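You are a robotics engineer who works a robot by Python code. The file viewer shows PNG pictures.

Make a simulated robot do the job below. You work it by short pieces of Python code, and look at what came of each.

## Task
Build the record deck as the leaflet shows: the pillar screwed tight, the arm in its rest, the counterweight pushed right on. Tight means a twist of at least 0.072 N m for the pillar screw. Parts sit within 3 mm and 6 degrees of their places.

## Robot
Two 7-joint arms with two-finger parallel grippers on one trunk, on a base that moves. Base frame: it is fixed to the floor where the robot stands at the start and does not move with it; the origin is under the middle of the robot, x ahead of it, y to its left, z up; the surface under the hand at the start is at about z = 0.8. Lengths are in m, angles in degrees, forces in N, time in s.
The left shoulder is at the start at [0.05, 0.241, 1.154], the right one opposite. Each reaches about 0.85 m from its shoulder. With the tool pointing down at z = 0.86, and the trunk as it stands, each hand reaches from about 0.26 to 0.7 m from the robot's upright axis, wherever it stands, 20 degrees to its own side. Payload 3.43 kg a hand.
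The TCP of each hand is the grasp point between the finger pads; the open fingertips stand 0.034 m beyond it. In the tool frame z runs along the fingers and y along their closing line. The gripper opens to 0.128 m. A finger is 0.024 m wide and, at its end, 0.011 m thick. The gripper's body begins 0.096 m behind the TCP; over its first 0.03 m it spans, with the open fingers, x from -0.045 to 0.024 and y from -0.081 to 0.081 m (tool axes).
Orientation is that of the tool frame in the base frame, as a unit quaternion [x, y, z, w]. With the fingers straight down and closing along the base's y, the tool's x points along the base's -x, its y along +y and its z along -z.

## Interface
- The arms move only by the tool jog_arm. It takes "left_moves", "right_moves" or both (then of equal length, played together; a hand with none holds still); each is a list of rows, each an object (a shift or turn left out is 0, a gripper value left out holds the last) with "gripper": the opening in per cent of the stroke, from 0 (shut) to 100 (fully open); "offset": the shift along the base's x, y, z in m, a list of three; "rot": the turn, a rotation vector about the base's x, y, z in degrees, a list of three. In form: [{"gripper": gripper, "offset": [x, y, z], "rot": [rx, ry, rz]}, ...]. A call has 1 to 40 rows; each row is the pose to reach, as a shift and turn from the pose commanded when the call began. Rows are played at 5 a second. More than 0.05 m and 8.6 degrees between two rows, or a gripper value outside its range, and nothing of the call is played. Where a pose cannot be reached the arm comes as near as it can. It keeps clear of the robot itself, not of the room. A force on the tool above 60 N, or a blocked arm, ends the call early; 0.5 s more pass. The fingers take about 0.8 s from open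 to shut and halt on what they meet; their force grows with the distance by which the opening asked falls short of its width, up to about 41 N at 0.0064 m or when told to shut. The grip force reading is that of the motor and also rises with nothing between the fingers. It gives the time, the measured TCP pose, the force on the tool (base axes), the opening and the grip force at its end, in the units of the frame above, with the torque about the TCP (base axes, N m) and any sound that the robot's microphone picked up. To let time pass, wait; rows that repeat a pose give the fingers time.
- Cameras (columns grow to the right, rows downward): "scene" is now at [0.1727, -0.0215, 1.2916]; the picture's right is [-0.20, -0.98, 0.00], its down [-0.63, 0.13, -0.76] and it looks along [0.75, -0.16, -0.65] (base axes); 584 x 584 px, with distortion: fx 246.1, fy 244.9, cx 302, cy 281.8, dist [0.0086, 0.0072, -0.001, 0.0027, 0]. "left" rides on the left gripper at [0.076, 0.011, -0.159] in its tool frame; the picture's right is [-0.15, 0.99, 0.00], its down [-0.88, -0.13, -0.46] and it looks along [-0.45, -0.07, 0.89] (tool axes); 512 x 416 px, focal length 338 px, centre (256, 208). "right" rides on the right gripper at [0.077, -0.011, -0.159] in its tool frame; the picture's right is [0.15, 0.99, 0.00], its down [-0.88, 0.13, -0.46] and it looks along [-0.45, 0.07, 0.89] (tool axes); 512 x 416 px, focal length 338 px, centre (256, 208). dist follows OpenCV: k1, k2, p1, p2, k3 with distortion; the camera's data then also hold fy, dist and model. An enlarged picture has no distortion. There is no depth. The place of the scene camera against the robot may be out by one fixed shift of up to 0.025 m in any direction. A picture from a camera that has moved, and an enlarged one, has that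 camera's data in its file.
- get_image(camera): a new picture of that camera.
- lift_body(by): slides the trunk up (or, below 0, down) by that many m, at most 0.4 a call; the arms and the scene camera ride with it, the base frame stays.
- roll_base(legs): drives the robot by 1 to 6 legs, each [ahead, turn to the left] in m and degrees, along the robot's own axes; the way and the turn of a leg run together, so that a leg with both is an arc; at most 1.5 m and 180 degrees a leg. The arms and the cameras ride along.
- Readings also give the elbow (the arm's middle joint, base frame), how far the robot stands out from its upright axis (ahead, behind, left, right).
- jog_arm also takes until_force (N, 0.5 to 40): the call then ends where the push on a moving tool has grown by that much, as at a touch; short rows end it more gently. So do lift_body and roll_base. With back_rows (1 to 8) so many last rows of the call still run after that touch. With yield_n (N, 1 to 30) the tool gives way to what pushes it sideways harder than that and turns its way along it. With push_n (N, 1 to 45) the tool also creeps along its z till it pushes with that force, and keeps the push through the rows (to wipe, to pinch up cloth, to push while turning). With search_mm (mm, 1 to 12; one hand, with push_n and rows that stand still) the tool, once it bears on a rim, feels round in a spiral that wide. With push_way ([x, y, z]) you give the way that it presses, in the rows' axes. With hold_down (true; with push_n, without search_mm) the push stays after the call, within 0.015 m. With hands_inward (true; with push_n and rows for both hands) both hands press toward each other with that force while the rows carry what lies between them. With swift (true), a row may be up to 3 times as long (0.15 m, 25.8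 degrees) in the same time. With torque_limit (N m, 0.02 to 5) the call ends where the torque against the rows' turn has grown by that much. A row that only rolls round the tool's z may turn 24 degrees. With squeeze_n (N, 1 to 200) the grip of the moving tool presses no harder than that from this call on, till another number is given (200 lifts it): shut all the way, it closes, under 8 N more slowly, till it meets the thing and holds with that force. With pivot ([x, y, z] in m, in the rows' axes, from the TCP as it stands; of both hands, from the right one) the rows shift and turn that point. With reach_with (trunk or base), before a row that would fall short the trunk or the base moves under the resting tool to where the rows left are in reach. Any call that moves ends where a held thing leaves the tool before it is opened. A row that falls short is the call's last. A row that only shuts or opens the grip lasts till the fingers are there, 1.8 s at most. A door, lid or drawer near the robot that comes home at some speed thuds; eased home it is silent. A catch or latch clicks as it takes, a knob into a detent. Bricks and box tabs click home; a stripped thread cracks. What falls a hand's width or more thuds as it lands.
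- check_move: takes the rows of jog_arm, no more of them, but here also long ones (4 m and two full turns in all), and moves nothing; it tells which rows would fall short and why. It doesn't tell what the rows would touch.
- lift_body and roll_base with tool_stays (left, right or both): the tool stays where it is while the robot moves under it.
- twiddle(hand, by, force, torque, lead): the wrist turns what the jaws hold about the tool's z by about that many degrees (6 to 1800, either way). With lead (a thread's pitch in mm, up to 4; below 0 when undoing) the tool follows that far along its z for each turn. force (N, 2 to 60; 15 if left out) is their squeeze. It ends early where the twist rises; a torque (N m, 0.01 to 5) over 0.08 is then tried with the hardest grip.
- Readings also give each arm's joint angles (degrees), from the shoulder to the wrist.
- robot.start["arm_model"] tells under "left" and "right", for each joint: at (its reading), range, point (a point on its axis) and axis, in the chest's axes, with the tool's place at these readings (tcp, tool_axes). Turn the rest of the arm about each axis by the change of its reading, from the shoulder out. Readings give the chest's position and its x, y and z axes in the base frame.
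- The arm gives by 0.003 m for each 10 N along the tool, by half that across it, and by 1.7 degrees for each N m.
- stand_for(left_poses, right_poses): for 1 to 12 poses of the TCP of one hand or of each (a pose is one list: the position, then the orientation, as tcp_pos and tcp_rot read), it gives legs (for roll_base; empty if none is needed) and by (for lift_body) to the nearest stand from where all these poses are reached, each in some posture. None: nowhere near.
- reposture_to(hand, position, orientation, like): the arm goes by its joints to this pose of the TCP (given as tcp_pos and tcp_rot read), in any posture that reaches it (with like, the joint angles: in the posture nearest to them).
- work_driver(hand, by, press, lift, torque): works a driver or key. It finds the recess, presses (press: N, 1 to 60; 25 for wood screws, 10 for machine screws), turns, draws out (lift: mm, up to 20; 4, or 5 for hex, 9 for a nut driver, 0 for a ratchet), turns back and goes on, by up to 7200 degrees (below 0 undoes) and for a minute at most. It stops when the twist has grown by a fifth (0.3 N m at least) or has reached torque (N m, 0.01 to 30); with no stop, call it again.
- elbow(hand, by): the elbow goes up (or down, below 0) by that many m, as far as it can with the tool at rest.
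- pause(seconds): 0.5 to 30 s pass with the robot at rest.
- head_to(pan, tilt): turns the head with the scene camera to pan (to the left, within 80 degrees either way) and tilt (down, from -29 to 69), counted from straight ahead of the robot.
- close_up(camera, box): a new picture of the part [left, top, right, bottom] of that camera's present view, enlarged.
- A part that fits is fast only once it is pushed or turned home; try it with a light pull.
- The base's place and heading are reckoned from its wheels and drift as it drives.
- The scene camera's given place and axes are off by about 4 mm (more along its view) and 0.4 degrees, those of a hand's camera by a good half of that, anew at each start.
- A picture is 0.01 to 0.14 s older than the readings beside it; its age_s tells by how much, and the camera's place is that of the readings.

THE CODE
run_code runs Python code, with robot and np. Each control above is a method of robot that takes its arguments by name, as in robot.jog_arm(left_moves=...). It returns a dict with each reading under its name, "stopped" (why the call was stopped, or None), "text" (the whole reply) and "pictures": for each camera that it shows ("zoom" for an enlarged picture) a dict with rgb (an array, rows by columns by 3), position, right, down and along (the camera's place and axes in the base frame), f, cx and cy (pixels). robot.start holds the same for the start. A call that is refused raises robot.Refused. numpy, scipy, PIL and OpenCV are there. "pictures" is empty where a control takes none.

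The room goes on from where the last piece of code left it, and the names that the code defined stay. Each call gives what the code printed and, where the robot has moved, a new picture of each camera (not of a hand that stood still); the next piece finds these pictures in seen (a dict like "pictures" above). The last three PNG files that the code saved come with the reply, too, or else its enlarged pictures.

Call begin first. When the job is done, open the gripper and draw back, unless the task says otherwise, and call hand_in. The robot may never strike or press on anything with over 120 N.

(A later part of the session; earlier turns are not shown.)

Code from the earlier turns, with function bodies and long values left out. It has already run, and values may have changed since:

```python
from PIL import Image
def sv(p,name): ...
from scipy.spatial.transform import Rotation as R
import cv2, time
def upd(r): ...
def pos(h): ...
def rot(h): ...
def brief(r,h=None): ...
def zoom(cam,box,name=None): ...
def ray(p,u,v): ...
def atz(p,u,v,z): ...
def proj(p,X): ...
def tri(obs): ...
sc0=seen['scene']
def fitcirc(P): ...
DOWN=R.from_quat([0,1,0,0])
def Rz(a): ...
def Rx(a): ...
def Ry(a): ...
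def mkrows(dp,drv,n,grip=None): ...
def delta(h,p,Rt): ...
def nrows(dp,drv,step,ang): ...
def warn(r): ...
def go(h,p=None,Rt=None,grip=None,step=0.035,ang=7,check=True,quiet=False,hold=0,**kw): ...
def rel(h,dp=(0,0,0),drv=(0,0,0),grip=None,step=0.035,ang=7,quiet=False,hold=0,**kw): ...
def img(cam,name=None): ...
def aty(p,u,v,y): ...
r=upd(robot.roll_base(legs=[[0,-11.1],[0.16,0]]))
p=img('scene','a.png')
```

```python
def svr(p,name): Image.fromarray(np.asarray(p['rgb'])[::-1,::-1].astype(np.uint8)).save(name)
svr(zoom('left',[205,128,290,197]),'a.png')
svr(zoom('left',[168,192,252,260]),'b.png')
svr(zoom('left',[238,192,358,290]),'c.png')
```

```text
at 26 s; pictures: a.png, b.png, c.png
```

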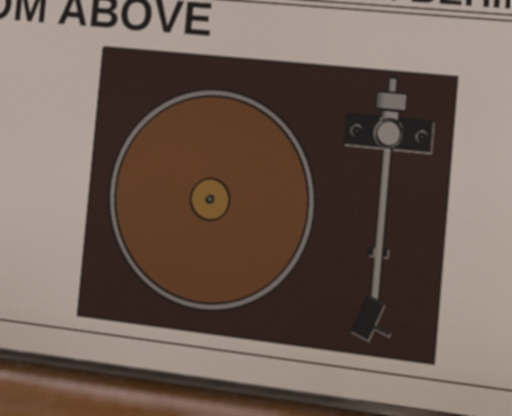

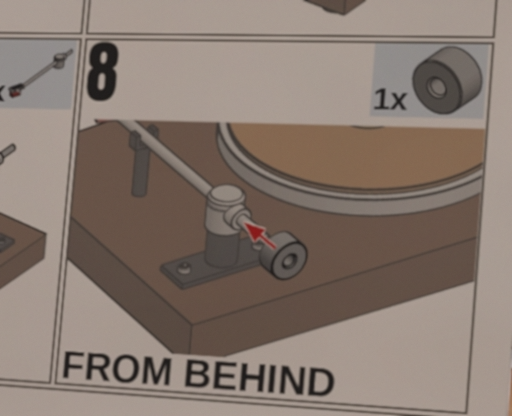

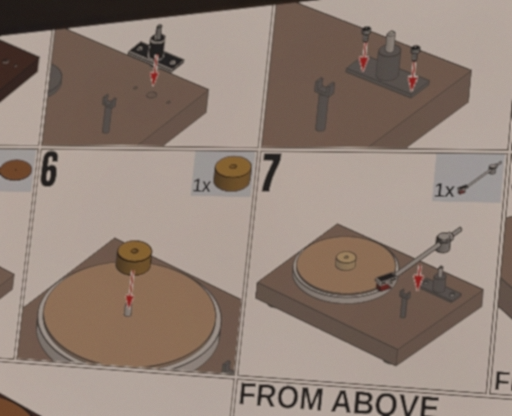

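```python
go('left',[0.60,0.25,1.05],Rz(-11.3)*DOWN,quiet=True)
upd(robot.head_to(pan=-20,tilt=42))
TH=-11.4
def tool_for_view(target,yaw,tilt,dist,h):
    # hand pose such that target lies on the ray a bit above picture centre
    Rt=Rz(yaw)*Ry(-tilt)*DOWN
    c=np.array([0.077,-0.011 if h=='right' else 0.011,-0.159])
    d=np.array([-0.30,0.05 if h=='right' else -0.05,0.95]); d/=np.linalg.norm(d)
    return np.array(target)-Rt.apply(c+d*dist),Rt
def mosaic(cam,k=2):
    W,H=(512,416) if cam!='scene' else (584,584)
    base=img(cam); tiles=[]
    for j in range(k):
        for i in range(k):
            tiles.append(zoom(cam,[i*W//k,j*H//k,(i+1)*W//k,(j+1)*H//k]))
    return {'base':base,'tiles':tiles,'cam':cam,'tp':pos(cam) if cam!='scene' else None,'tr':rot(cam) if cam!='scene' else None}
T=[0.585,-0.40,0.845]
for yaw,tilt,dist in [(-11,0,.33),(50,0,.33),(-70,0,.33),(-11,25,.33),(-11,-20,.33),(90,0,.33)]:
    p,Rt=tool_for_view(T,yaw,tilt,dist,'right'); dp,drv=delta('right',p,Rt)
    print(yaw,tilt,p,robot.check_move(right_moves=[{'offset':list(dp),'rot':list(drv)}])['text'])
t0=time.time(); m=mosaic('right'); print(time.time()-t0)
print({k:v for k,v in m['tiles'][1].items() if k!='rgb'},m['tiles'][1]['rgb'].shape,{k:v for k,v in m['base'].items() if k!='rgb'})
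sv(m['tiles'][0],'a.png')
```

```text
-11 0 [ 0.5621 -0.4012  1.0003] every row is in reach
50 0 [ 0.5749 -0.4206  1.0003] right hand would fall short: row 1 (row 1: joint 7 at its end (1 is at the shoulder); short by 0.062 m and 22.0 degrees; another posture of the arm reaches the last pose; with reach_with the robot looks for a place from which the rows are in reach)
-70 0 [ 0.5722 -0.381   1.0003] every row is in reach
-11 25 [ 0.4997 -0.3891  0.9763] every row is in reach
-11 -20 [ 0.6156 -0.4116  0.9985] every row is in reach
90 0 [ 0.5905 -0.4222  1.0003] right hand would fall short: row 1 (row 1: joint 6, 7 at its end (1 is at the shoulder); short by 0.107 m and 59.0 degrees; another posture of the arm reaches the last pose; with reach_with the robot looks for a place from which the rows are in reach)
4.362507581710815
{'position': array([ 0.3742, -0.3957,  1.2806]), 'right': array([0.0526, 0.9986, 0.0004]), 'down': array([ 0.8886, -0.0469,  0.4564]), 'along': array([ 0.4557, -0.0237, -0.8898]), 'f': 676.9, 'cx': 0.0, 'cy': 416.0, 'age_s': 0.098} (416, 512, 3) {'position': array([ 0.3742, -0.3957,  1.2806]), 'right': array([0.0526, 0.9986, 0.0004]), 'down': array([ 0.8886, -0.0469,  0.4564]), 'along': array([ 0.4557, -0.0237, -0.8898]), 'f': 338.4, 'cx': 256.0, 'cy': 208.0, 'age_s': 0.098}
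at 29 s; pictures: scene, left, a.png
```

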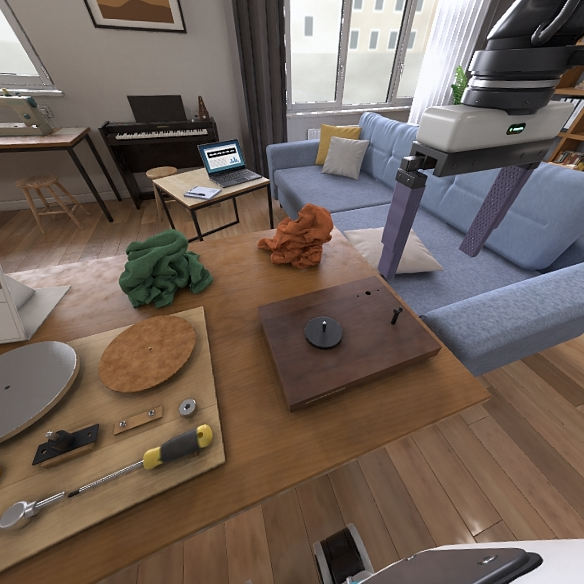

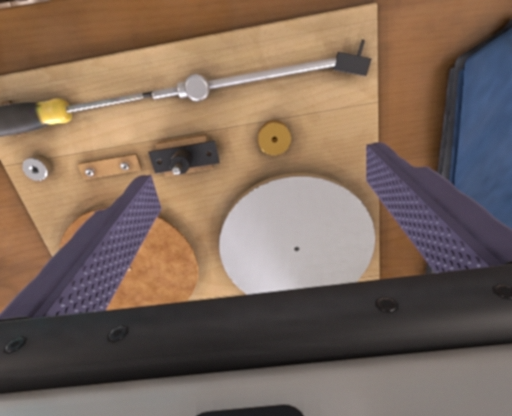

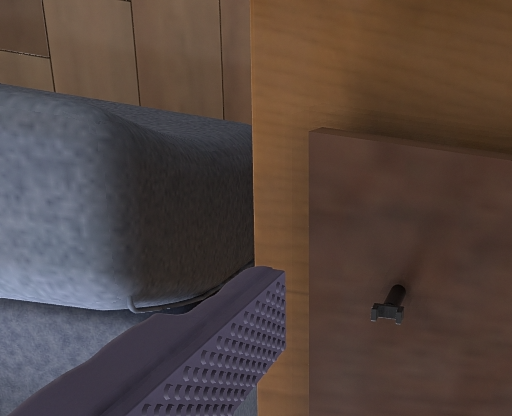

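```python
def zoom_at(cam,X,half=43,name=None,base=None):
    if base is None: base=img(cam)
    u,v=proj(base,X)
    W,H=(512,416) if cam!='scene' else (584,584)
    hv=half*H/W
    u=min(max(u,half),W-half); v=min(max(v,hv),H-hv)
    p=zoom(cam,[u-half,v-hv,u+half,v+hv],name)
    p['cam']=cam
    if cam!='scene': p['tp']=pos(cam); p['tr']=rot(cam)
    return p
def montage(ps,name,cols=3,scale=1.0,flip=False):
    ims=[np.asarray(p['rgb'] if isinstance(p,dict) else p).astype(np.uint8) for p in ps]
    if flip: ims=[i[::-1,::-1] for i in ims]
    h=max(i.shape[0] for i in ims); w=max(i.shape[1] for i in ims)
    rows=(len(ims)+cols-1)//cols; M=np.zeros((rows*h,min(cols,len(ims))*w,3),np.uint8)
    for k,i in enumerate(ims): M[(k//cols)*h:(k//cols)*h+i.shape[0],(k%cols)*w:(k%cols)*w+i.shape[1]]=i
    if scale!=1: M=cv2.resize(M,None,fx=scale,fy=scale,interpolation=cv2.INTER_AREA)
    Image.fromarray(M).save(name)
b=m['base']
Hc=atz(b,195,216.5,0.845); print(Hc, atz(b,174,214,.845),atz(b,216,218.5,.845))
views=[]
for yaw,tilt,dist in [(-11,0,.30),(15,25,.30),(-11,40,.29),(-70,20,.30),(-125,0,.30),(-70,-15,.36),(-30,0,.40)]:
    p,Rt=tool_for_view(Hc,yaw,tilt,dist,'right')
    try: go('right',p,Rt,quiet=True,hold=2)
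    except RuntimeError: continue
    upd(robot.pause(seconds=0.5))
    bb=img('right')
    z=zoom_at('right',Hc,52,base=bb); z['base']=bb; views.append(z); print(yaw,tilt,pos('right'))
montage(views,'a.png',3,0.7)
```

```text
[ 0.6065 -0.4973  0.845 ] [ 0.6008 -0.5274  0.845 ] [ 0.6115 -0.4669  0.845 ]
-11 0 [ 0.5901 -0.4979  0.9713]
CHECK: right hand would fall short: row 5, 6, 7, 8 (row 5: joint 7 at its end (1 is at the shoulder); short by 0.004 m and 3.0 degrees; another posture of the arm reaches the last pose; with reach_with the robot looks for a place from which the rows are in reach)
-11 40 [ 0.5262 -0.485   0.9308]
-70 20 [ 0.5831 -0.4451  0.9587]
-125 0 [ 0.61   -0.4849  0.9703]
-70 -15 [ 0.6072 -0.5172  1.0321]
-30 0 [ 0.5635 -0.4833  1.0665]
at 45 s; pictures: scene, right, a.png
```

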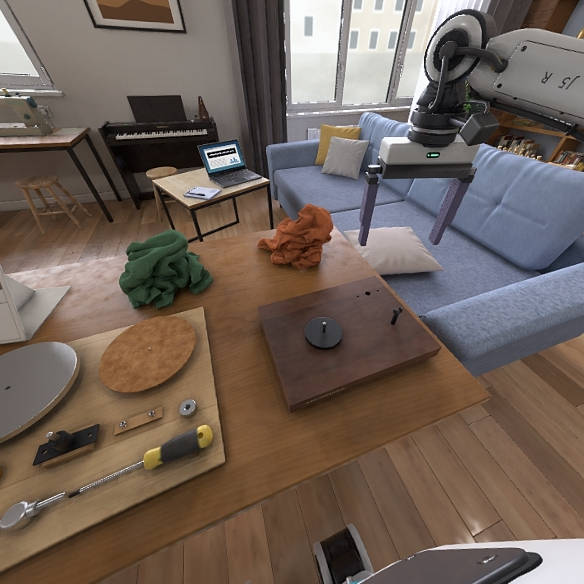

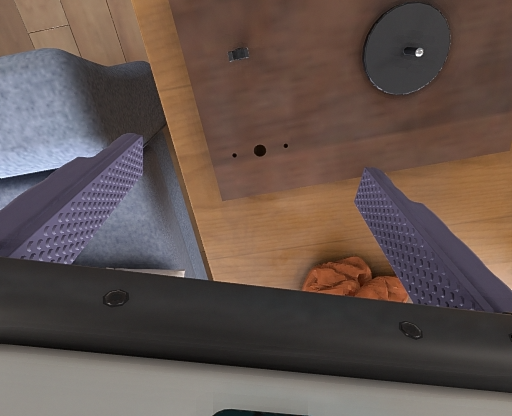

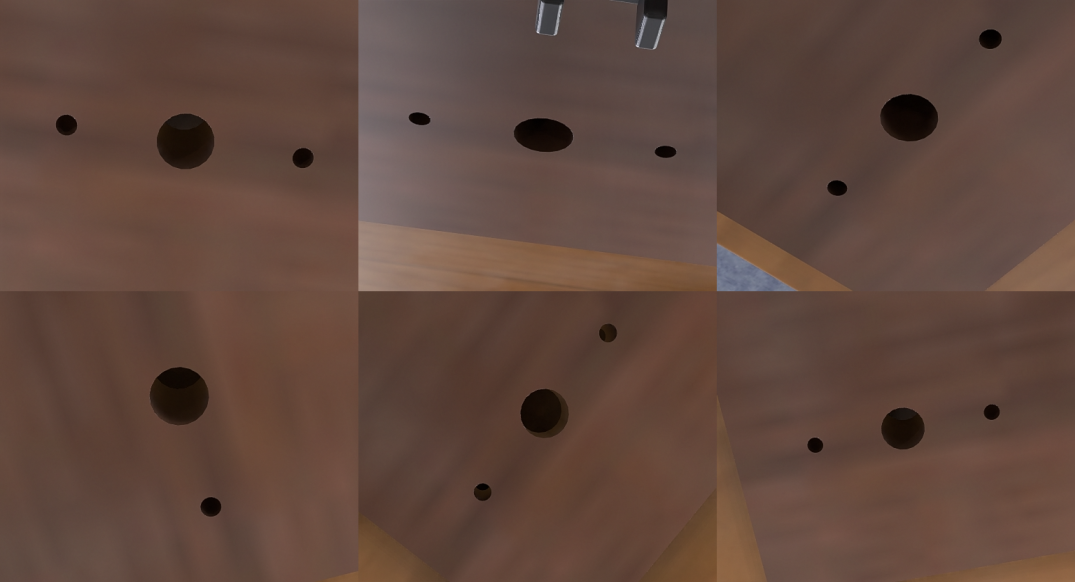

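```python
from scipy import ndimage as ndi
from scipy.optimize import least_squares
def gray(p): return cv2.cvtColor(np.asarray(p['rgb']).astype(np.uint8),cv2.COLOR_RGB2GRAY).astype(float)
def fit_ell(p,u,v,r0,r1,sign=1,n=72,G=None):
    G=ndi.gaussian_filter(gray(p) if G is None else G,0.8)
    for it in range(2):
        pts=[]
        rr=np.arange(r0,r1,0.25)
        for a in np.linspace(0,2*np.pi,n,endpoint=False):
            s=ndi.map_coordinates(G,[v-0.5+rr*np.sin(a),u-0.5+rr*np.cos(a)],order=1,mode='nearest')
            g=np.gradient(s)*sign if sign else np.abs(np.gradient(s)); k=np.argmax(g); pts.append([u+rr[k]*np.cos(a),v+rr[k]*np.sin(a)])
        pts=np.array(pts,np.float32); best=None; rng=np.random.default_rng(0)
        def dist(e,P):
            (cx,cy),(A,B),an=e; t=np.radians(an); d=P-[cx,cy]
            x=d@[np.cos(t),np.sin(t)]; y=d@[-np.sin(t),np.cos(t)]
            return (np.sqrt((x/(A/2))**2+(y/(B/2))**2)-1)*np.sqrt(A*B)/2
        for k in range(200):
            e=cv2.fitEllipse(pts[rng.choice(n,7,replace=False)])
            if not np.all(np.isfinite(e[1])) or min(e[1])<1: continue
            inl=np.abs(dist(e,pts))<0.9
            if best is None or inl.sum()>best.sum(): best=inl
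        e=cv2.fitEllipse(pts[best]); u,v=e[0]
    return u,v,e[1],int(best.sum())
W_,H_=358.4,291.2
g0=[{'A':(66,125),'C':(185,141),'B':(303,158)},{'A':(419,118.5),'C':(543,135),'B':(665,152)},{'A':(837,188),'C':(909,118),'B':(990,39)},{'A':(211,507),'C':(179,396)},{'A':(482.5,492),'C':(544,413),'B':(608,333)},{'A':(815,445),'C':(903,428),'B':(992,412)}]
obsR=[]
for i,g in enumerate(g0):
    for k,(u,v) in g.items():
        u=(u-(i%3)*W_)/.7; v=(v-(i//3)*H_)/.7
        f=fit_ell(views[i],u,v,*( (20,50) if k=='C' else (5,22)))
        print(i,k,np.round(f[:2],1),np.round(f[2],1),f[3]); obsR.append((views[i],k,f[0],f[1]))
def corr(p,x):
    # x: 3 shift (camera axes), 3 rotvec (camera axes, rad)
    M=np.c_[p['right'],p['down'],p['along']]; U,_,Vt=np.linalg.svd(M); M=U@Vt
    M2=M@R.from_rotvec(x[3:6]).as_matrix(); q=dict(p)
    q['position']=np.array(p['position'])+M@x[:3]; q['right'],q['down'],q['along']=M2.T
    return q
def ba(obs,x0=np.zeros(6),sig=0.0002):
    keys=sorted({o[1] for o in obs}); X0=[tri([(o[0],o[2],o[3]) for o in obs if o[1]==k])[0] for k in keys]
    def res(v):
        out=[]
        for p,k,u,vv in obs:
            X=v[6+3*keys.index(k):9+3*keys.index(k)]; q=corr(p,v[:6])
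            out+=list((proj(q,X)-[u,vv])/p['f']*np.linalg.norm(X-q['position'])/sig)
        return np.r_[out,v[:3]/0.002,v[3:6]/np.radians(0.25)]
    s=least_squares(res,np.r_[x0,np.ravel(X0)],x_scale=1e-3,loss='soft_l1')
    print('before',np.array(X0)); print('mount mm',s.x[:3]*1e3,'deg',np.degrees(s.x[3:6])); print('res mm',np.round(s.fun[:-6]*sig*1e3,2))
    return s.x[:6],dict(zip(keys,s.x[6:].reshape(-1,3)))
xR,P=ba(obsR); print(P)
```

```text
0 A [ 95.  178.7] [29.  30.6] 72
0 C [265.1 202.1] [79.2 82.2] 72
0 B [432.9 225.9] [28.2 30.1] 72
1 A [ 87.5 169.8] [17.6 31.2] 72
1 C [264.4 193. ] [47.7 85.1] 72
1 B [438.9 216.9] [17.1 30.6] 72
2 A [172.  268.7] [21.7 28.3] 72
2 C [274.8 168.3] [67.2 82.6] 72
2 B [390.8  56. ] [27.9 32.2] 72
3 A [301.4 308.2] [27.5 29.4] 72
3 C [256.1 150. ] [82.5 84.2] 72
4 A [177.5 287.1] [24.6 25.1] 72
4 C [266.2 174.6] [68.5 69.9] 64
4 B [356.7  59.8] [25.4 26.5] 72
5 A [140.8 220. ] [21.3 22.3] 72
5 C [266.  196.3] [59.4 61.9] 72
5 B [392.9 172.8] [21.8 22.6] 72
before [[ 0.6019 -0.5236  0.839 ]
 [ 0.6122 -0.4635  0.8409]
 [ 0.6077 -0.4932  0.8388]]
mount mm [2.5237 4.2688 1.584 ] deg [-0.0706  0.0627 -0.0234]
res mm [ 0.06 -0.06  0.13 -0.01  0.24 -0.06  0.09 -0.05 -0.01 -0.07 -0.06 -0.1
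 -0.05  0.8  -0.05  0.78 -0.03  0.65 -0.93 -0.32 -1.01 -0.35  0.48  0.37
  0.48  0.28  0.57  0.06 -0.38 -0.05 -0.23 -0.09 -0.03 -0.22]
{'A': array([ 0.6052, -0.5231,  0.845 ]), 'B': array([ 0.6164, -0.4631,  0.8449]), 'C': array([ 0.6108, -0.4931,  0.8449])}
at 45 s; pictures: none, as the robot has not moved
```

```python
go('right',[0.50,-0.40,1.10],Rz(-20)*DOWN,quiet=True)
T=np.array([0.64,0.17,0.82])
lv=[]
for yaw,tilt,dist in [(-11,0,.34),(-11,38,.33),(40,20,.34),(100,0,.34),(45,-15,.38),(-40,10,.40)]:
    p,Rt=tool_for_view(T,yaw,tilt,dist,'left')
    try: go('left',p,Rt,quiet=True,hold=2)
    except RuntimeError: continue
    upd(robot.pause(seconds=0.5))
    m=mosaic('left',3); lv.append(m); print(yaw,tilt,pos('left'))
montage([m['base'] for m in lv],'a.png',3,1.0)
```

```text
-11 0 [0.6184 0.179  0.985 ]
CHECK: left hand would fall short: row 4, 5, 6, 7, 8 (row 4: joint 4 at its end (1 is at the shoulder); short by 0.01 m and 4.0 degrees; the last pose is in reach with the trunk moved by -0.25 m; with reach_with the robot looks for a place from which the rows are in reach)
40 20 [0.5745 0.1231 0.9679]
100 0 [0.6375 0.145  0.9813]
45 -15 [0.6451 0.187  1.0292]
-40 10 [0.5845 0.2288 1.0274]
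at 60 s; pictures: scene, right, left, a.png
```

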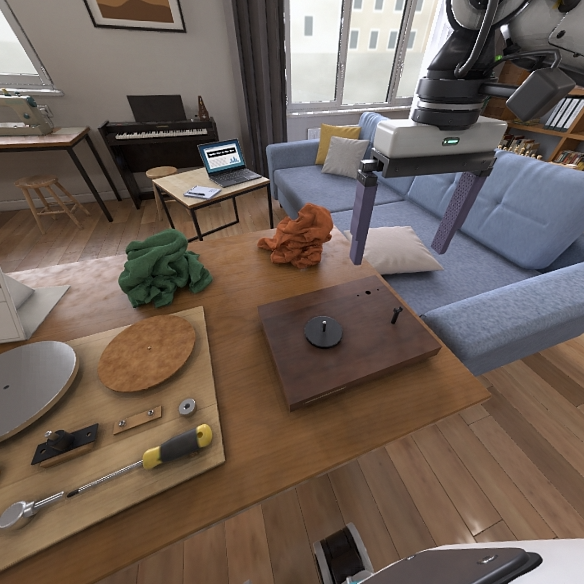

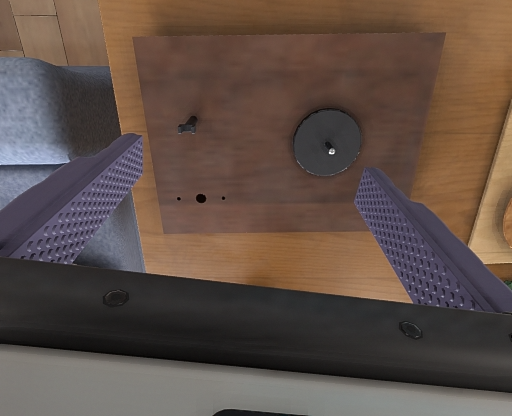

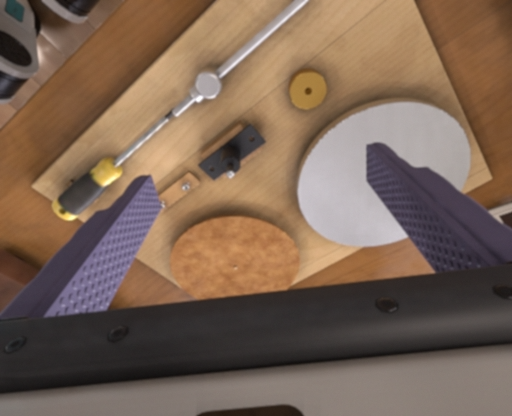

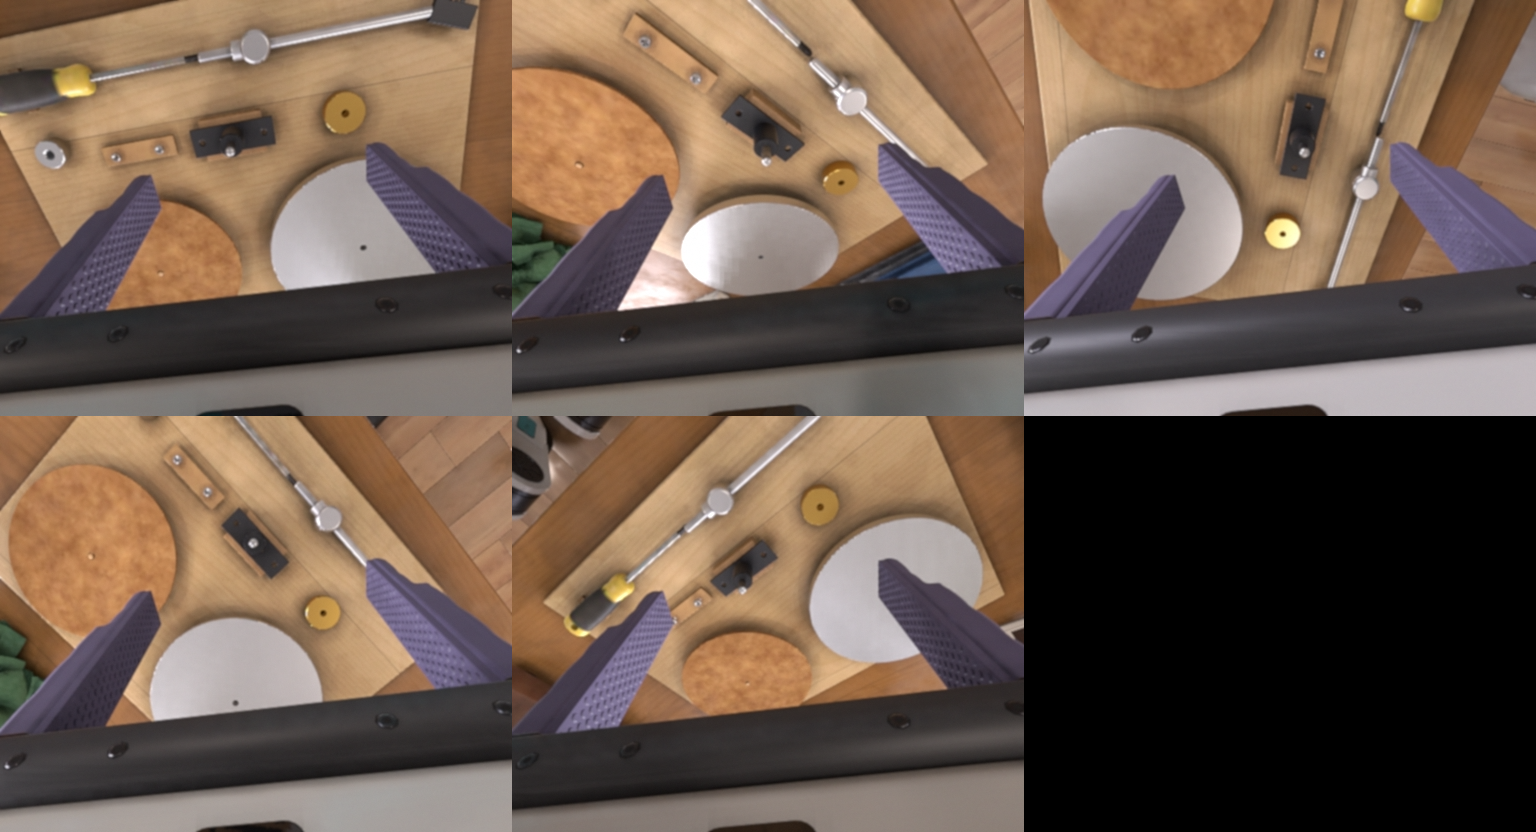

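```python
def stitch(m,k=3):
    b=m['base']; H,W=b['rgb'].shape[:2]; f=b['f']*k; cx=b['cx']*k; cy=b['cy']*k
    out=np.zeros((H*k,W*k,3),np.uint8)
    for t in m['tiles']:
        s=f/t['f']; A=np.array([[s,0,cx-s*t['cx']+0.5*s-0.5],[0,s,cy-s*t['cy']+0.5*s-0.5]])
        w=cv2.warpAffine(np.asarray(t['rgb']).astype(np.uint8),A,(W*k,H*k),flags=cv2.INTER_CUBIC,borderMode=cv2.BORDER_REPLICATE)
        mk=cv2.warpAffine(np.full(t['rgb'].shape[:2],255,np.uint8),A,(W*k,H*k))>60
        out[mk]=w[mk]
    q=dict(b); q.update(rgb=out,f=f,cx=cx,cy=cy,cam=m['cam'],tp=m['tp'],tr=m['tr']); return q
LV=[stitch(m) for m in lv]
gl=[{'puck':(345,113),'plat':(363,247.5),'mat':(160.5,273),'s1':(160,149),'s2':(117,157),'pin':(230.5,151),'hub':(255,46)},
{'puck':(841,183),'plat':(760.5,257),'mat':(579,164),'s1':(696,78),'s2':(645,41),'pin':(766,161),'hub':(852,101)},
{'puck':(1283,234),'s1':(1320,53),'pin':(1305,153),'hub':(1366,187)},
{'puck':(323.5,613),'plat':(235.5,703),'mat':(91,556),'s1':(207.5,492),'s2':(177,460),'pin':(253,543),'hub':(328,518)},
{'puck':(820,507),'mat':(747,683),'s1':(698,603),'pin':(742.5,590.5),'hub':(719.5,502)}]
obsL=[]
for i,g in enumerate(gl):
    for k,(u,v) in g.items():
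        u=(u-(i%3)*512)*3; v=(v-(i//3)*416)*3
        if k in('puck','plat'):
            f=fit_ell(LV[i],u,v,3,18); print(i,k,np.round(np.array(f[:2])-[u,v],1),np.round(f[2],1),f[3]); u,v=f[:2]
        obsL.append((LV[i],k,u,v))
xL,PL=ba(obsL,sig=0.0005); print(PL)
sv(LV[0],'a.png'); sv(LV[1],'b.png')
```

```text
0 puck [1.4 1.8] [22.2 25.8] 72
0 plat [1.  0.8] [16.4 20.9] 72
1 puck [ 0.8 -0.4] [14.1 20.7] 72
1 plat [1.4 0.5] [ 9.5 16.2] 72
2 puck [-0.5  0.4] [16.8 19.5] 72
3 puck [-0.2  1.1] [18.6 19.7] 72
3 plat [0.3 0.6] [17.  19.1] 72
4 puck [0.9 1. ] [20.4 23. ] 72
before [[0.5519 0.1997 0.833 ]
 [0.7377 0.018  0.8309]
 [0.6186 0.1541 0.8703]
 [0.7744 0.2447 0.8413]
 [0.6329 0.2603 0.8266]
 [0.6065 0.0804 0.8206]
 [0.5996 0.036  0.8177]]
mount mm [-4.8211  2.0594 -0.0955] deg [ 0.2751  0.4503 -0.133 ]
res mm [-0.13 -0.22 -0.01 -0.57 -0.13 -0.32 -0.55 -0.08 -0.49 -0.3  -0.2   0.26
 -0.81  0.47 -1.34  0.24 -0.74  0.31 -0.25  0.31 -0.7   0.46 -0.53  0.18
 -0.29  0.56 -1.31  0.1   0.73  0.22  0.59 -0.02  0.67 -0.65  1.65  0.03
 -0.37 -0.13  0.18  0.08  0.03 -0.22  0.01  0.55  0.43  0.52  0.44  0.05
  0.9   0.11  0.54 -0.28  0.56 -0.15  0.12 -0.87  0.36 -0.55  0.48 -0.51]
{'hub': array([0.5522, 0.1978, 0.8334]), 'mat': array([0.7385, 0.0169, 0.8306]), 'pin': array([0.6195, 0.1525, 0.8706]), 'plat': array([0.7752, 0.2435, 0.8408]), 'puck': array([0.6334, 0.259 , 0.8261]), 's1': array([0.6076, 0.0788, 0.8202]), 's2': array([0.6008, 0.0341, 0.8187])}
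at 60 s; pictures: a.png, b.png
```

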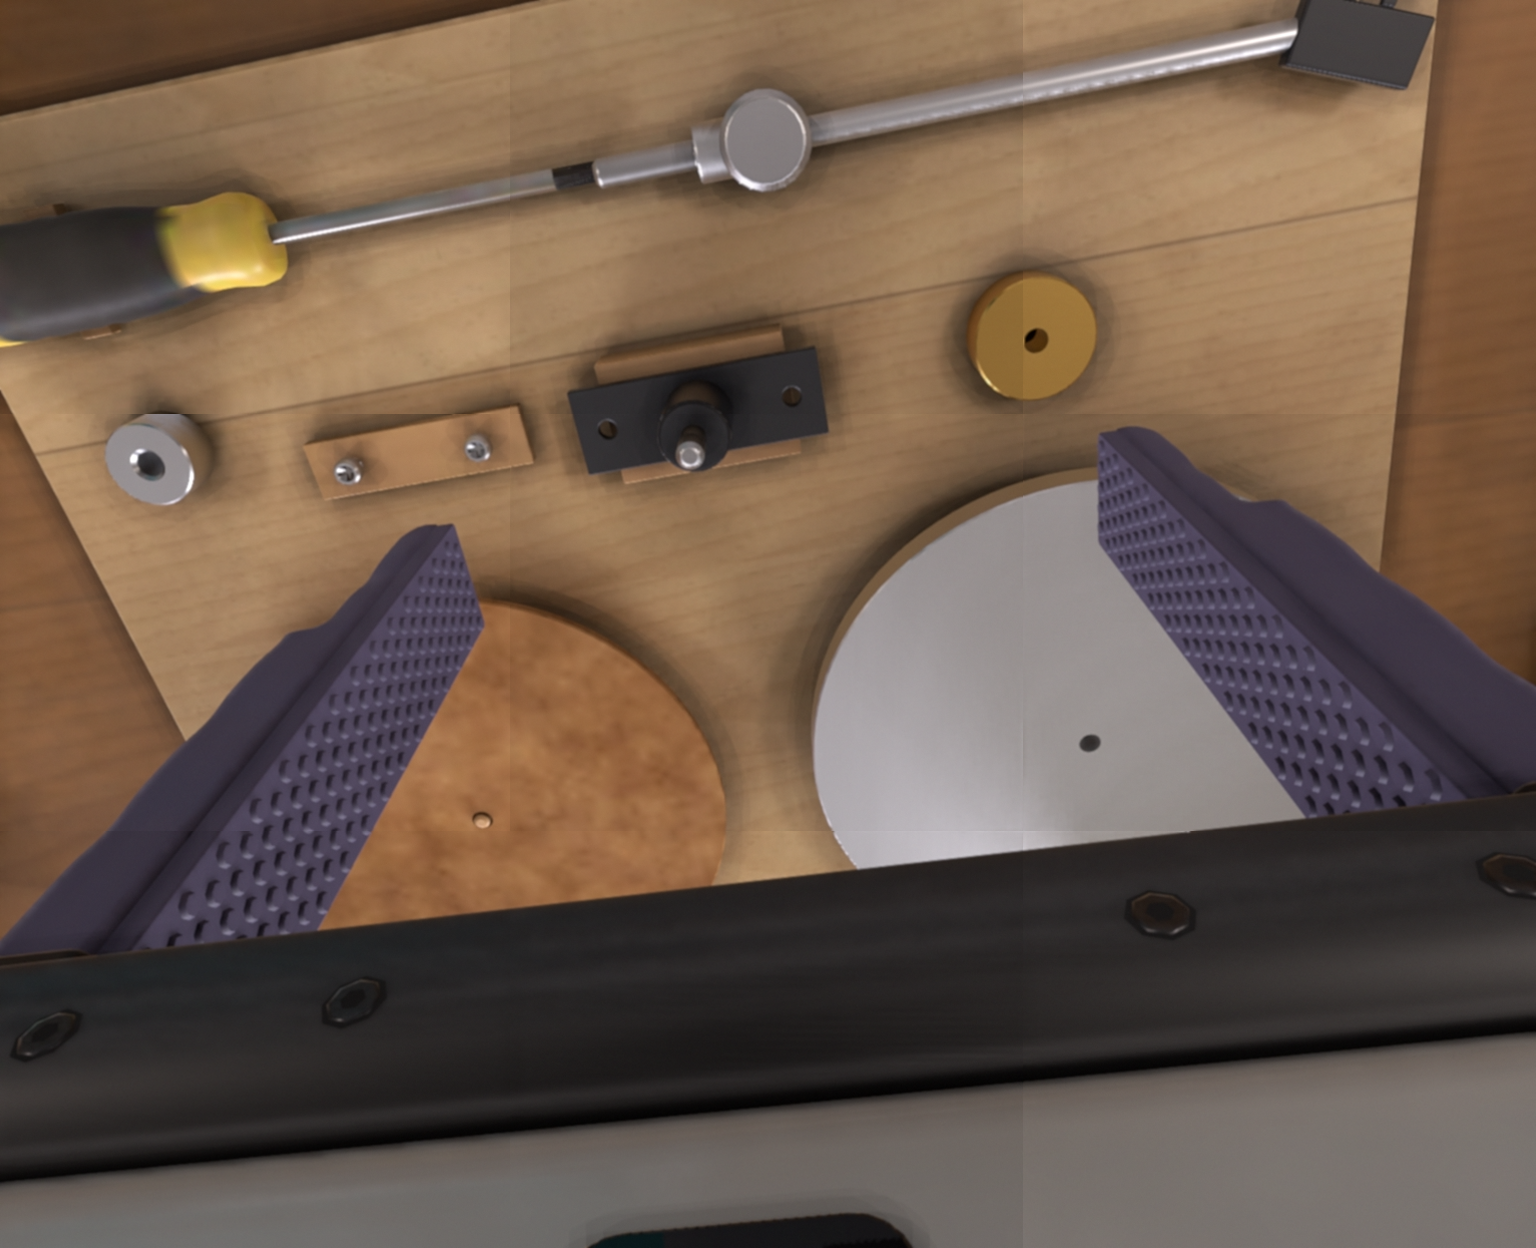

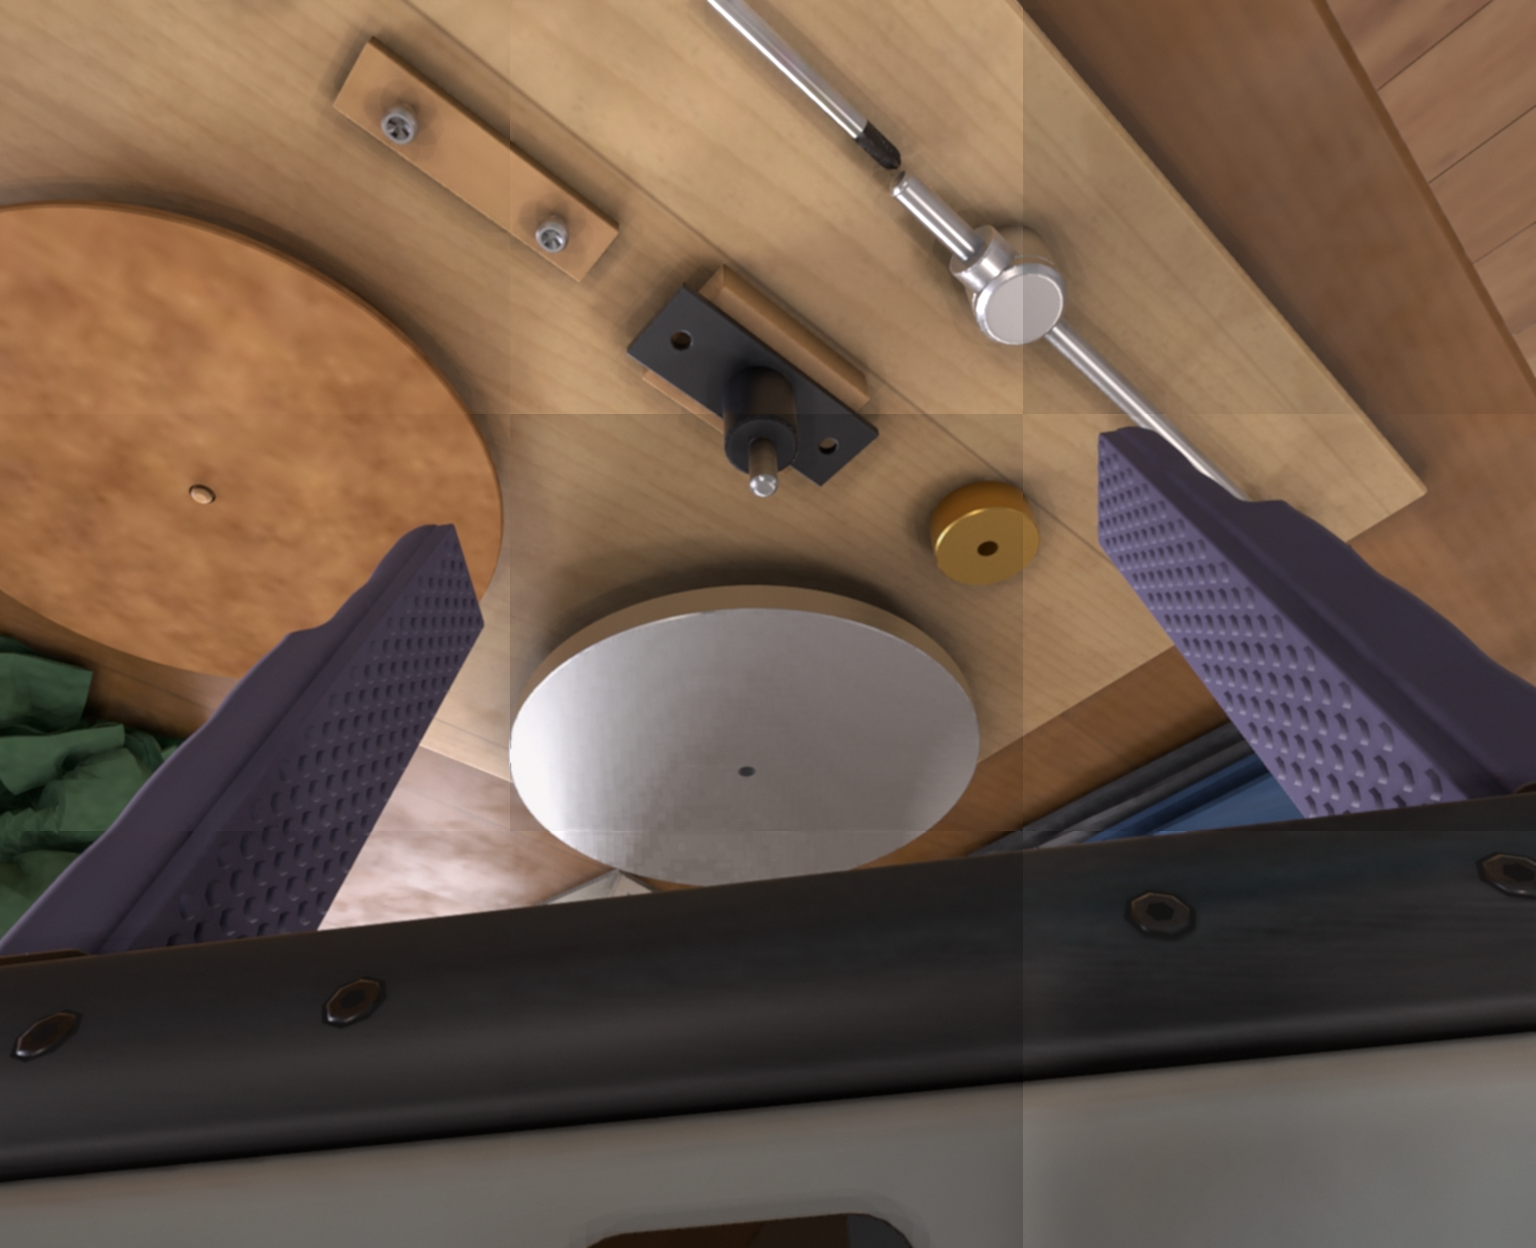

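```python
CAL={'left':xL,'right':xR}
def C(p,cam=None): 
    cam=cam or p.get('cam'); return corr(p,CAL[cam]) if cam in CAL else p
def t2w(p,X): return p['tp']+p['tr'].apply(X)
def w2t(p,X): return p['tr'].inv().apply(np.array(X)-p['tp'])
def at_tool(p,u,v,axis,val,cal=True):
    o,d=ray(C(p) if cal else p,u,v); o=w2t(p,o); d=p['tr'].inv().apply(d); return o+d*(val-o[axis])/d[axis]
p=LV[0]
for cal in (False,True):
    print(cal,[at_tool(p,u,v,2,0.034,cal)*1000 for u,v in [(453,524),(483,625),(1099,435),(1100,541)]])
mr=stitch(mosaic('right',3)); sv(mr,'a.png')
a,b=C(LV[0]),C(LV[1])
for n_,pa,pb in [('plate c1',(569,393),(686,286)),('plate c2',(588,473),(627,350)),('plate c3',(828,432),(822,486)),('plate c4',(815,349),(879,433)),('h1',(606,428),(681,340)),('h2',(791,396),(828,446)),('cyl top',(694,436),(761,448)),('strip1',(304,446),(372,38)),('strip2',(324,500),(333,105)),('strip3',(533,464),(581,281)),('s2',(346,472),(399,127)),('s1',(477,448),(551,238)),('stub',(594,174),(898,180))]:
    print(n_,*tri([(a,*pa),(b,*pb)]))
print('platter',fitcirc([atz(b,u,v,.8408) for u,v in [(510,757),(600,645),(760,608),(900,645),(979,745),(900,849),(580,852)]]))
print('mat',fitcirc([atz(b,u,v,.830) for u,v in [(80,207),(260,240),(420,350),(500,500),(100,652),(10,600)]]))
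for z in(.826,.828,.83): print('plat bottom',z,np.linalg.norm(atz(b,760,585,z)[:2]-PL['plat'][:2]))
```

```text
False [array([ 11.1599, -64.0319,  34.    ]), array([-12.2585, -64.3084,  34.    ]), array([10.7137, 66.5474, 34.    ]), array([-11.9258,  66.7371,  34.    ])]
True [array([ 10.3309, -67.5341,  34.    ]), array([-13.0827, -67.643 ,  34.    ]), array([10.3251, 63.5035, 34.    ]), array([-12.41  ,  63.7976,  34.    ])]
plate c1 [0.5994 0.1164 0.8264] [0.86, 0.86]
plate c2 [0.6257 0.1113 0.8269] [0.6, 0.6]
plate c3 [0.6382 0.1897 0.8286] [0.82, 0.82]
plate c4 [0.612  0.194  0.8272] [0.98, 0.98]
h1 [0.6137 0.1231 0.8283] [0.39, 0.39]
h2 [0.6235 0.1822 0.8285] [0.6, 0.6]
cyl top [0.619  0.1527 0.8543] [0.29, 0.29]
strip1 [0.5882 0.0216 0.8124] [1.22, 1.22]
strip2 [0.6076 0.0182 0.8136] [0.61, 0.61]
strip3 [0.6192 0.0922 0.8152] [1.06, 1.06]
s2 [0.6    0.0347 0.8223] [0.36, 0.36]
s1 [0.6072 0.0791 0.8223] [0.2, 0.2]
stub [0.5441 0.1495 0.8273] [0.7, 0.7]
platter (array([0.7748, 0.2443]), np.float64(0.09915471544386309), array([ 0.0001,  0.0001,  0.0015, -0.0018, -0.    ,  0.0008, -0.0007]))
mat (array([0.74  , 0.0175]), np.float64(0.095657769634198), array([-0.0012,  0.0017,  0.0006, -0.0014,  0.0018, -0.0015]))
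plat bottom 0.826 0.09768160120771097
plat bottom 0.828 0.09963150540063237
plat bottom 0.83 0.10158193068188484
at 60 s; pictures: a.png
```

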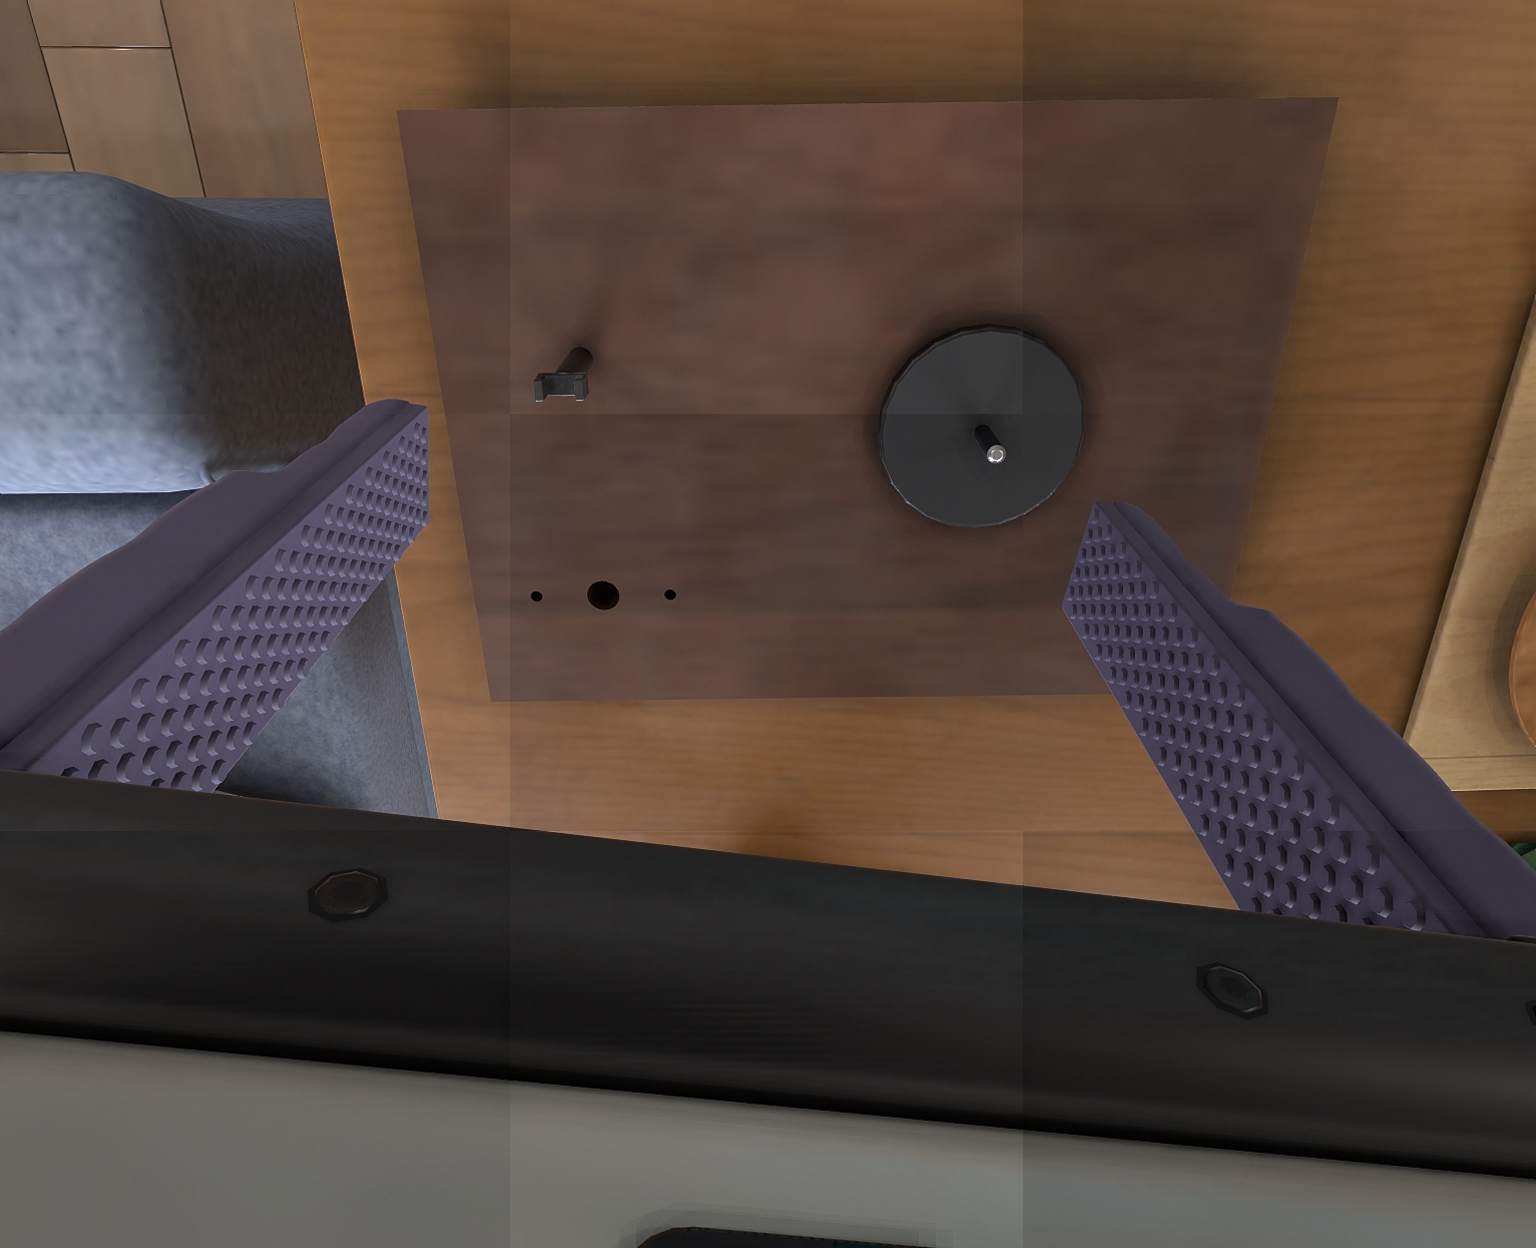

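```python
for cal in (False,True):
    print(cal,[at_tool(mr,u,v,2,0.034,cal)*1000 for u,v in [(427,406),(428,524),(1097,503),(1062,605)]])
c=C(mr)
for n_,uv in [('A',(536.5,596.5)),('C',(603.5,595.5)),('B',(670.5,594.5)),('FR',(398,111)),('FL',(1339,97)),('BR',(492,702))]: print(n_,atz(c,*uv,.845))
v5=dict(views[5]['base']); v5['cam']='right'; v0=dict(views[0]['base']); v1=dict(views[1]['base']); v4=dict(views[4]['base']);v2=dict(views[2]['base'])
montage([v['base'] for v in views],'a.png',3,1.0)
```

```text
False [array([ 15.4304, -66.3593,  34.    ]), array([ -9.2111, -66.2513,  34.    ]), array([15.2668, 67.6157, 34.    ]), array([-8.0505, 66.9958, 34.    ])]
True [array([ 10.8874, -63.12  ,  34.    ]), array([-13.8383, -62.9981,  34.    ]), array([10.7972, 71.2997, 34.    ]), array([-12.6152,  70.7079,  34.    ])]
A [ 0.6054 -0.5227  0.845 ]
C [ 0.611  -0.4927  0.845 ]
B [ 0.6165 -0.4628  0.845 ]
FR [ 0.4064 -0.5134  0.845 ]
FL [ 0.4698 -0.1756  0.845 ]
BR [ 0.6549 -0.5603  0.845 ]
at 60 s; pictures: a.png
```

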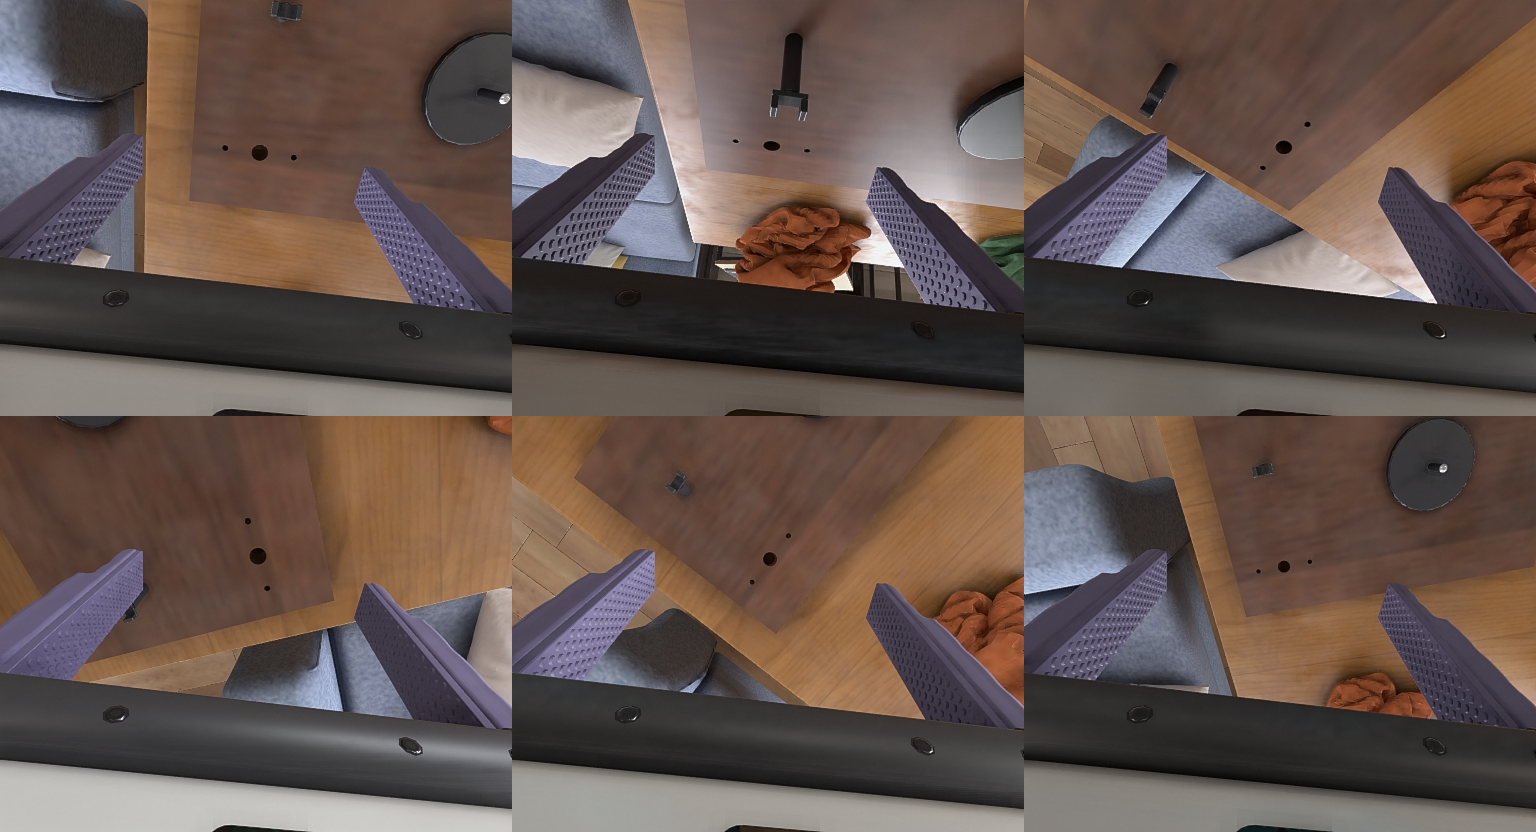

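```python
def im(cam,name=None):
    p=dict(img(cam,name)); p['cam']=cam
    if cam!='scene': p['tp']=pos(cam); p['tr']=rot(cam)
    return p
def find_holes(z,keys=('A','C','B'),Pn=None,rad={'A':.0027,'B':.0027,'C':.0073}):
    Pn=Pn or P; out={}; G=gray(z); q=C(z)
    for k in keys:
        u,v=proj(q,Pn[k]); r=rad[k]*z['f']/np.linalg.norm(Pn[k]-q['position'])
        if not(10<u<502 and 10<v<406): continue
        Gs=ndi.gaussian_filter(G,r*.5)/ndi.gaussian_filter(G,r*2); w=int(0.005*z['f']/np.linalg.norm(Pn[k]-q['position']))
        u0,v0=max(0,int(u)-w),max(0,int(v)-w); sub=Gs[v0:int(v)+w,u0:int(u)+w]; j,i=np.unravel_index(sub.argmin(),sub.shape)
        f=fit_ell(z,u0+i+.5,v0+j+.5,r*.35,r*1.6); out[k]=f
    return out
go('right',[0.600,-0.492,0.95],Rz(-11)*DOWN,quiet=True)
roll=[]
for a in (0,-45,-45,-45,-45,90,90):
    if a: rel('right',drv=(0,0,a),quiet=True,hold=2)
    r=upd(robot.pause(seconds=0.7))
    z=zoom_at('right',P['C'],70); f=find_holes(z); roll.append((z,f))
    print(np.round(pos('right'),4),np.round(r['right_joint angles']),r['chest position'])
    for k in f: print('    ',k,'raw',atz(z,*f[k][:2],.845)[:2],'cal',atz(C(z),*f[k][:2],.845)[:2],f[k][3])
```

```text
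[ 0.6001 -0.4925  0.9502] [ 101.   54. -102.   81.  -83.   89. -154.] [0.1569, -0.033, 1.155]
     A raw [ 0.5996 -0.524 ] cal [ 0.6048 -0.5215] 72
     C raw [ 0.6052 -0.494 ] cal [ 0.6103 -0.4914] 72
     B raw [ 0.6109 -0.464 ] cal [ 0.616  -0.4613] 72
[ 0.6    -0.4916  0.9479] [ 103.   53. -104.   81.  -82.   88. -109.] [0.1569, -0.033, 1.1545]
     A raw [ 0.6002 -0.5217] cal [ 0.6057 -0.5236] 72
     C raw [ 0.6058 -0.4918] cal [ 0.6113 -0.4935] 72
     B raw [ 0.6114 -0.4619] cal [ 0.6169 -0.4636] 72
[ 0.6001 -0.4917  0.9479] [ 104.   53. -106.   81.  -81.   87.  -64.] [0.1589, -0.0321, 1.1514]
     A raw [ 0.6031 -0.5185] cal [ 0.6057 -0.5237] 72
     C raw [ 0.6088 -0.4886] cal [ 0.6114 -0.4937] 72
     B raw [ 0.6145 -0.4587] cal [ 0.6171 -0.4638] 72
[ 0.6002 -0.4919  0.9482] [ 106.   53. -108.   81.  -80.   86.  -20.] [0.1589, -0.0321, 1.1509]
     A raw [ 0.6079 -0.5198] cal [ 0.6062 -0.5253] 72
     C raw [ 0.6137 -0.4898] cal [ 0.6119 -0.4953] 72
     B raw [ 0.6193 -0.4599] cal [ 0.6175 -0.4653] 72
[ 0.5999 -0.4916  0.9478] [ 107.   52. -110.   81.  -79.   85.   26.] [0.1589, -0.0324, 1.1536]
     A raw [ 0.6103 -0.5231] cal [ 0.6052 -0.5258] 72
     C raw [ 0.6161 -0.4931] cal [ 0.6109 -0.4957] 72
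     B raw [ 0.6216 -0.463 ] cal [ 0.6165 -0.4656] 72
[ 0.6005 -0.4918  0.9483] [ 104.   53. -106.   81.  -81.   87.  -64.] [0.158, -0.0327, 1.1527]
     A raw [ 0.6027 -0.5178] cal [ 0.6053 -0.5231] 72
     C raw [ 0.6084 -0.4878] cal [ 0.611 -0.493] 72
     B raw [ 0.6141 -0.4579] cal [ 0.6167 -0.463 ] 72
[ 0.6001 -0.4917  0.9478] [ 102.   54. -103.   81.  -82.   88. -154.] [0.1574, -0.0329, 1.1543]
     A raw [ 0.5985 -0.5256] cal [ 0.6037 -0.5231] 72
     C raw [ 0.6041 -0.4958] cal [ 0.6093 -0.4933] 72
     B raw [ 0.6098 -0.466 ] cal [ 0.615  -0.4634] 72
at 80 s; pictures: scene, right, 196_zoom.png, 200_zoom.png, 204_zoom.png
```

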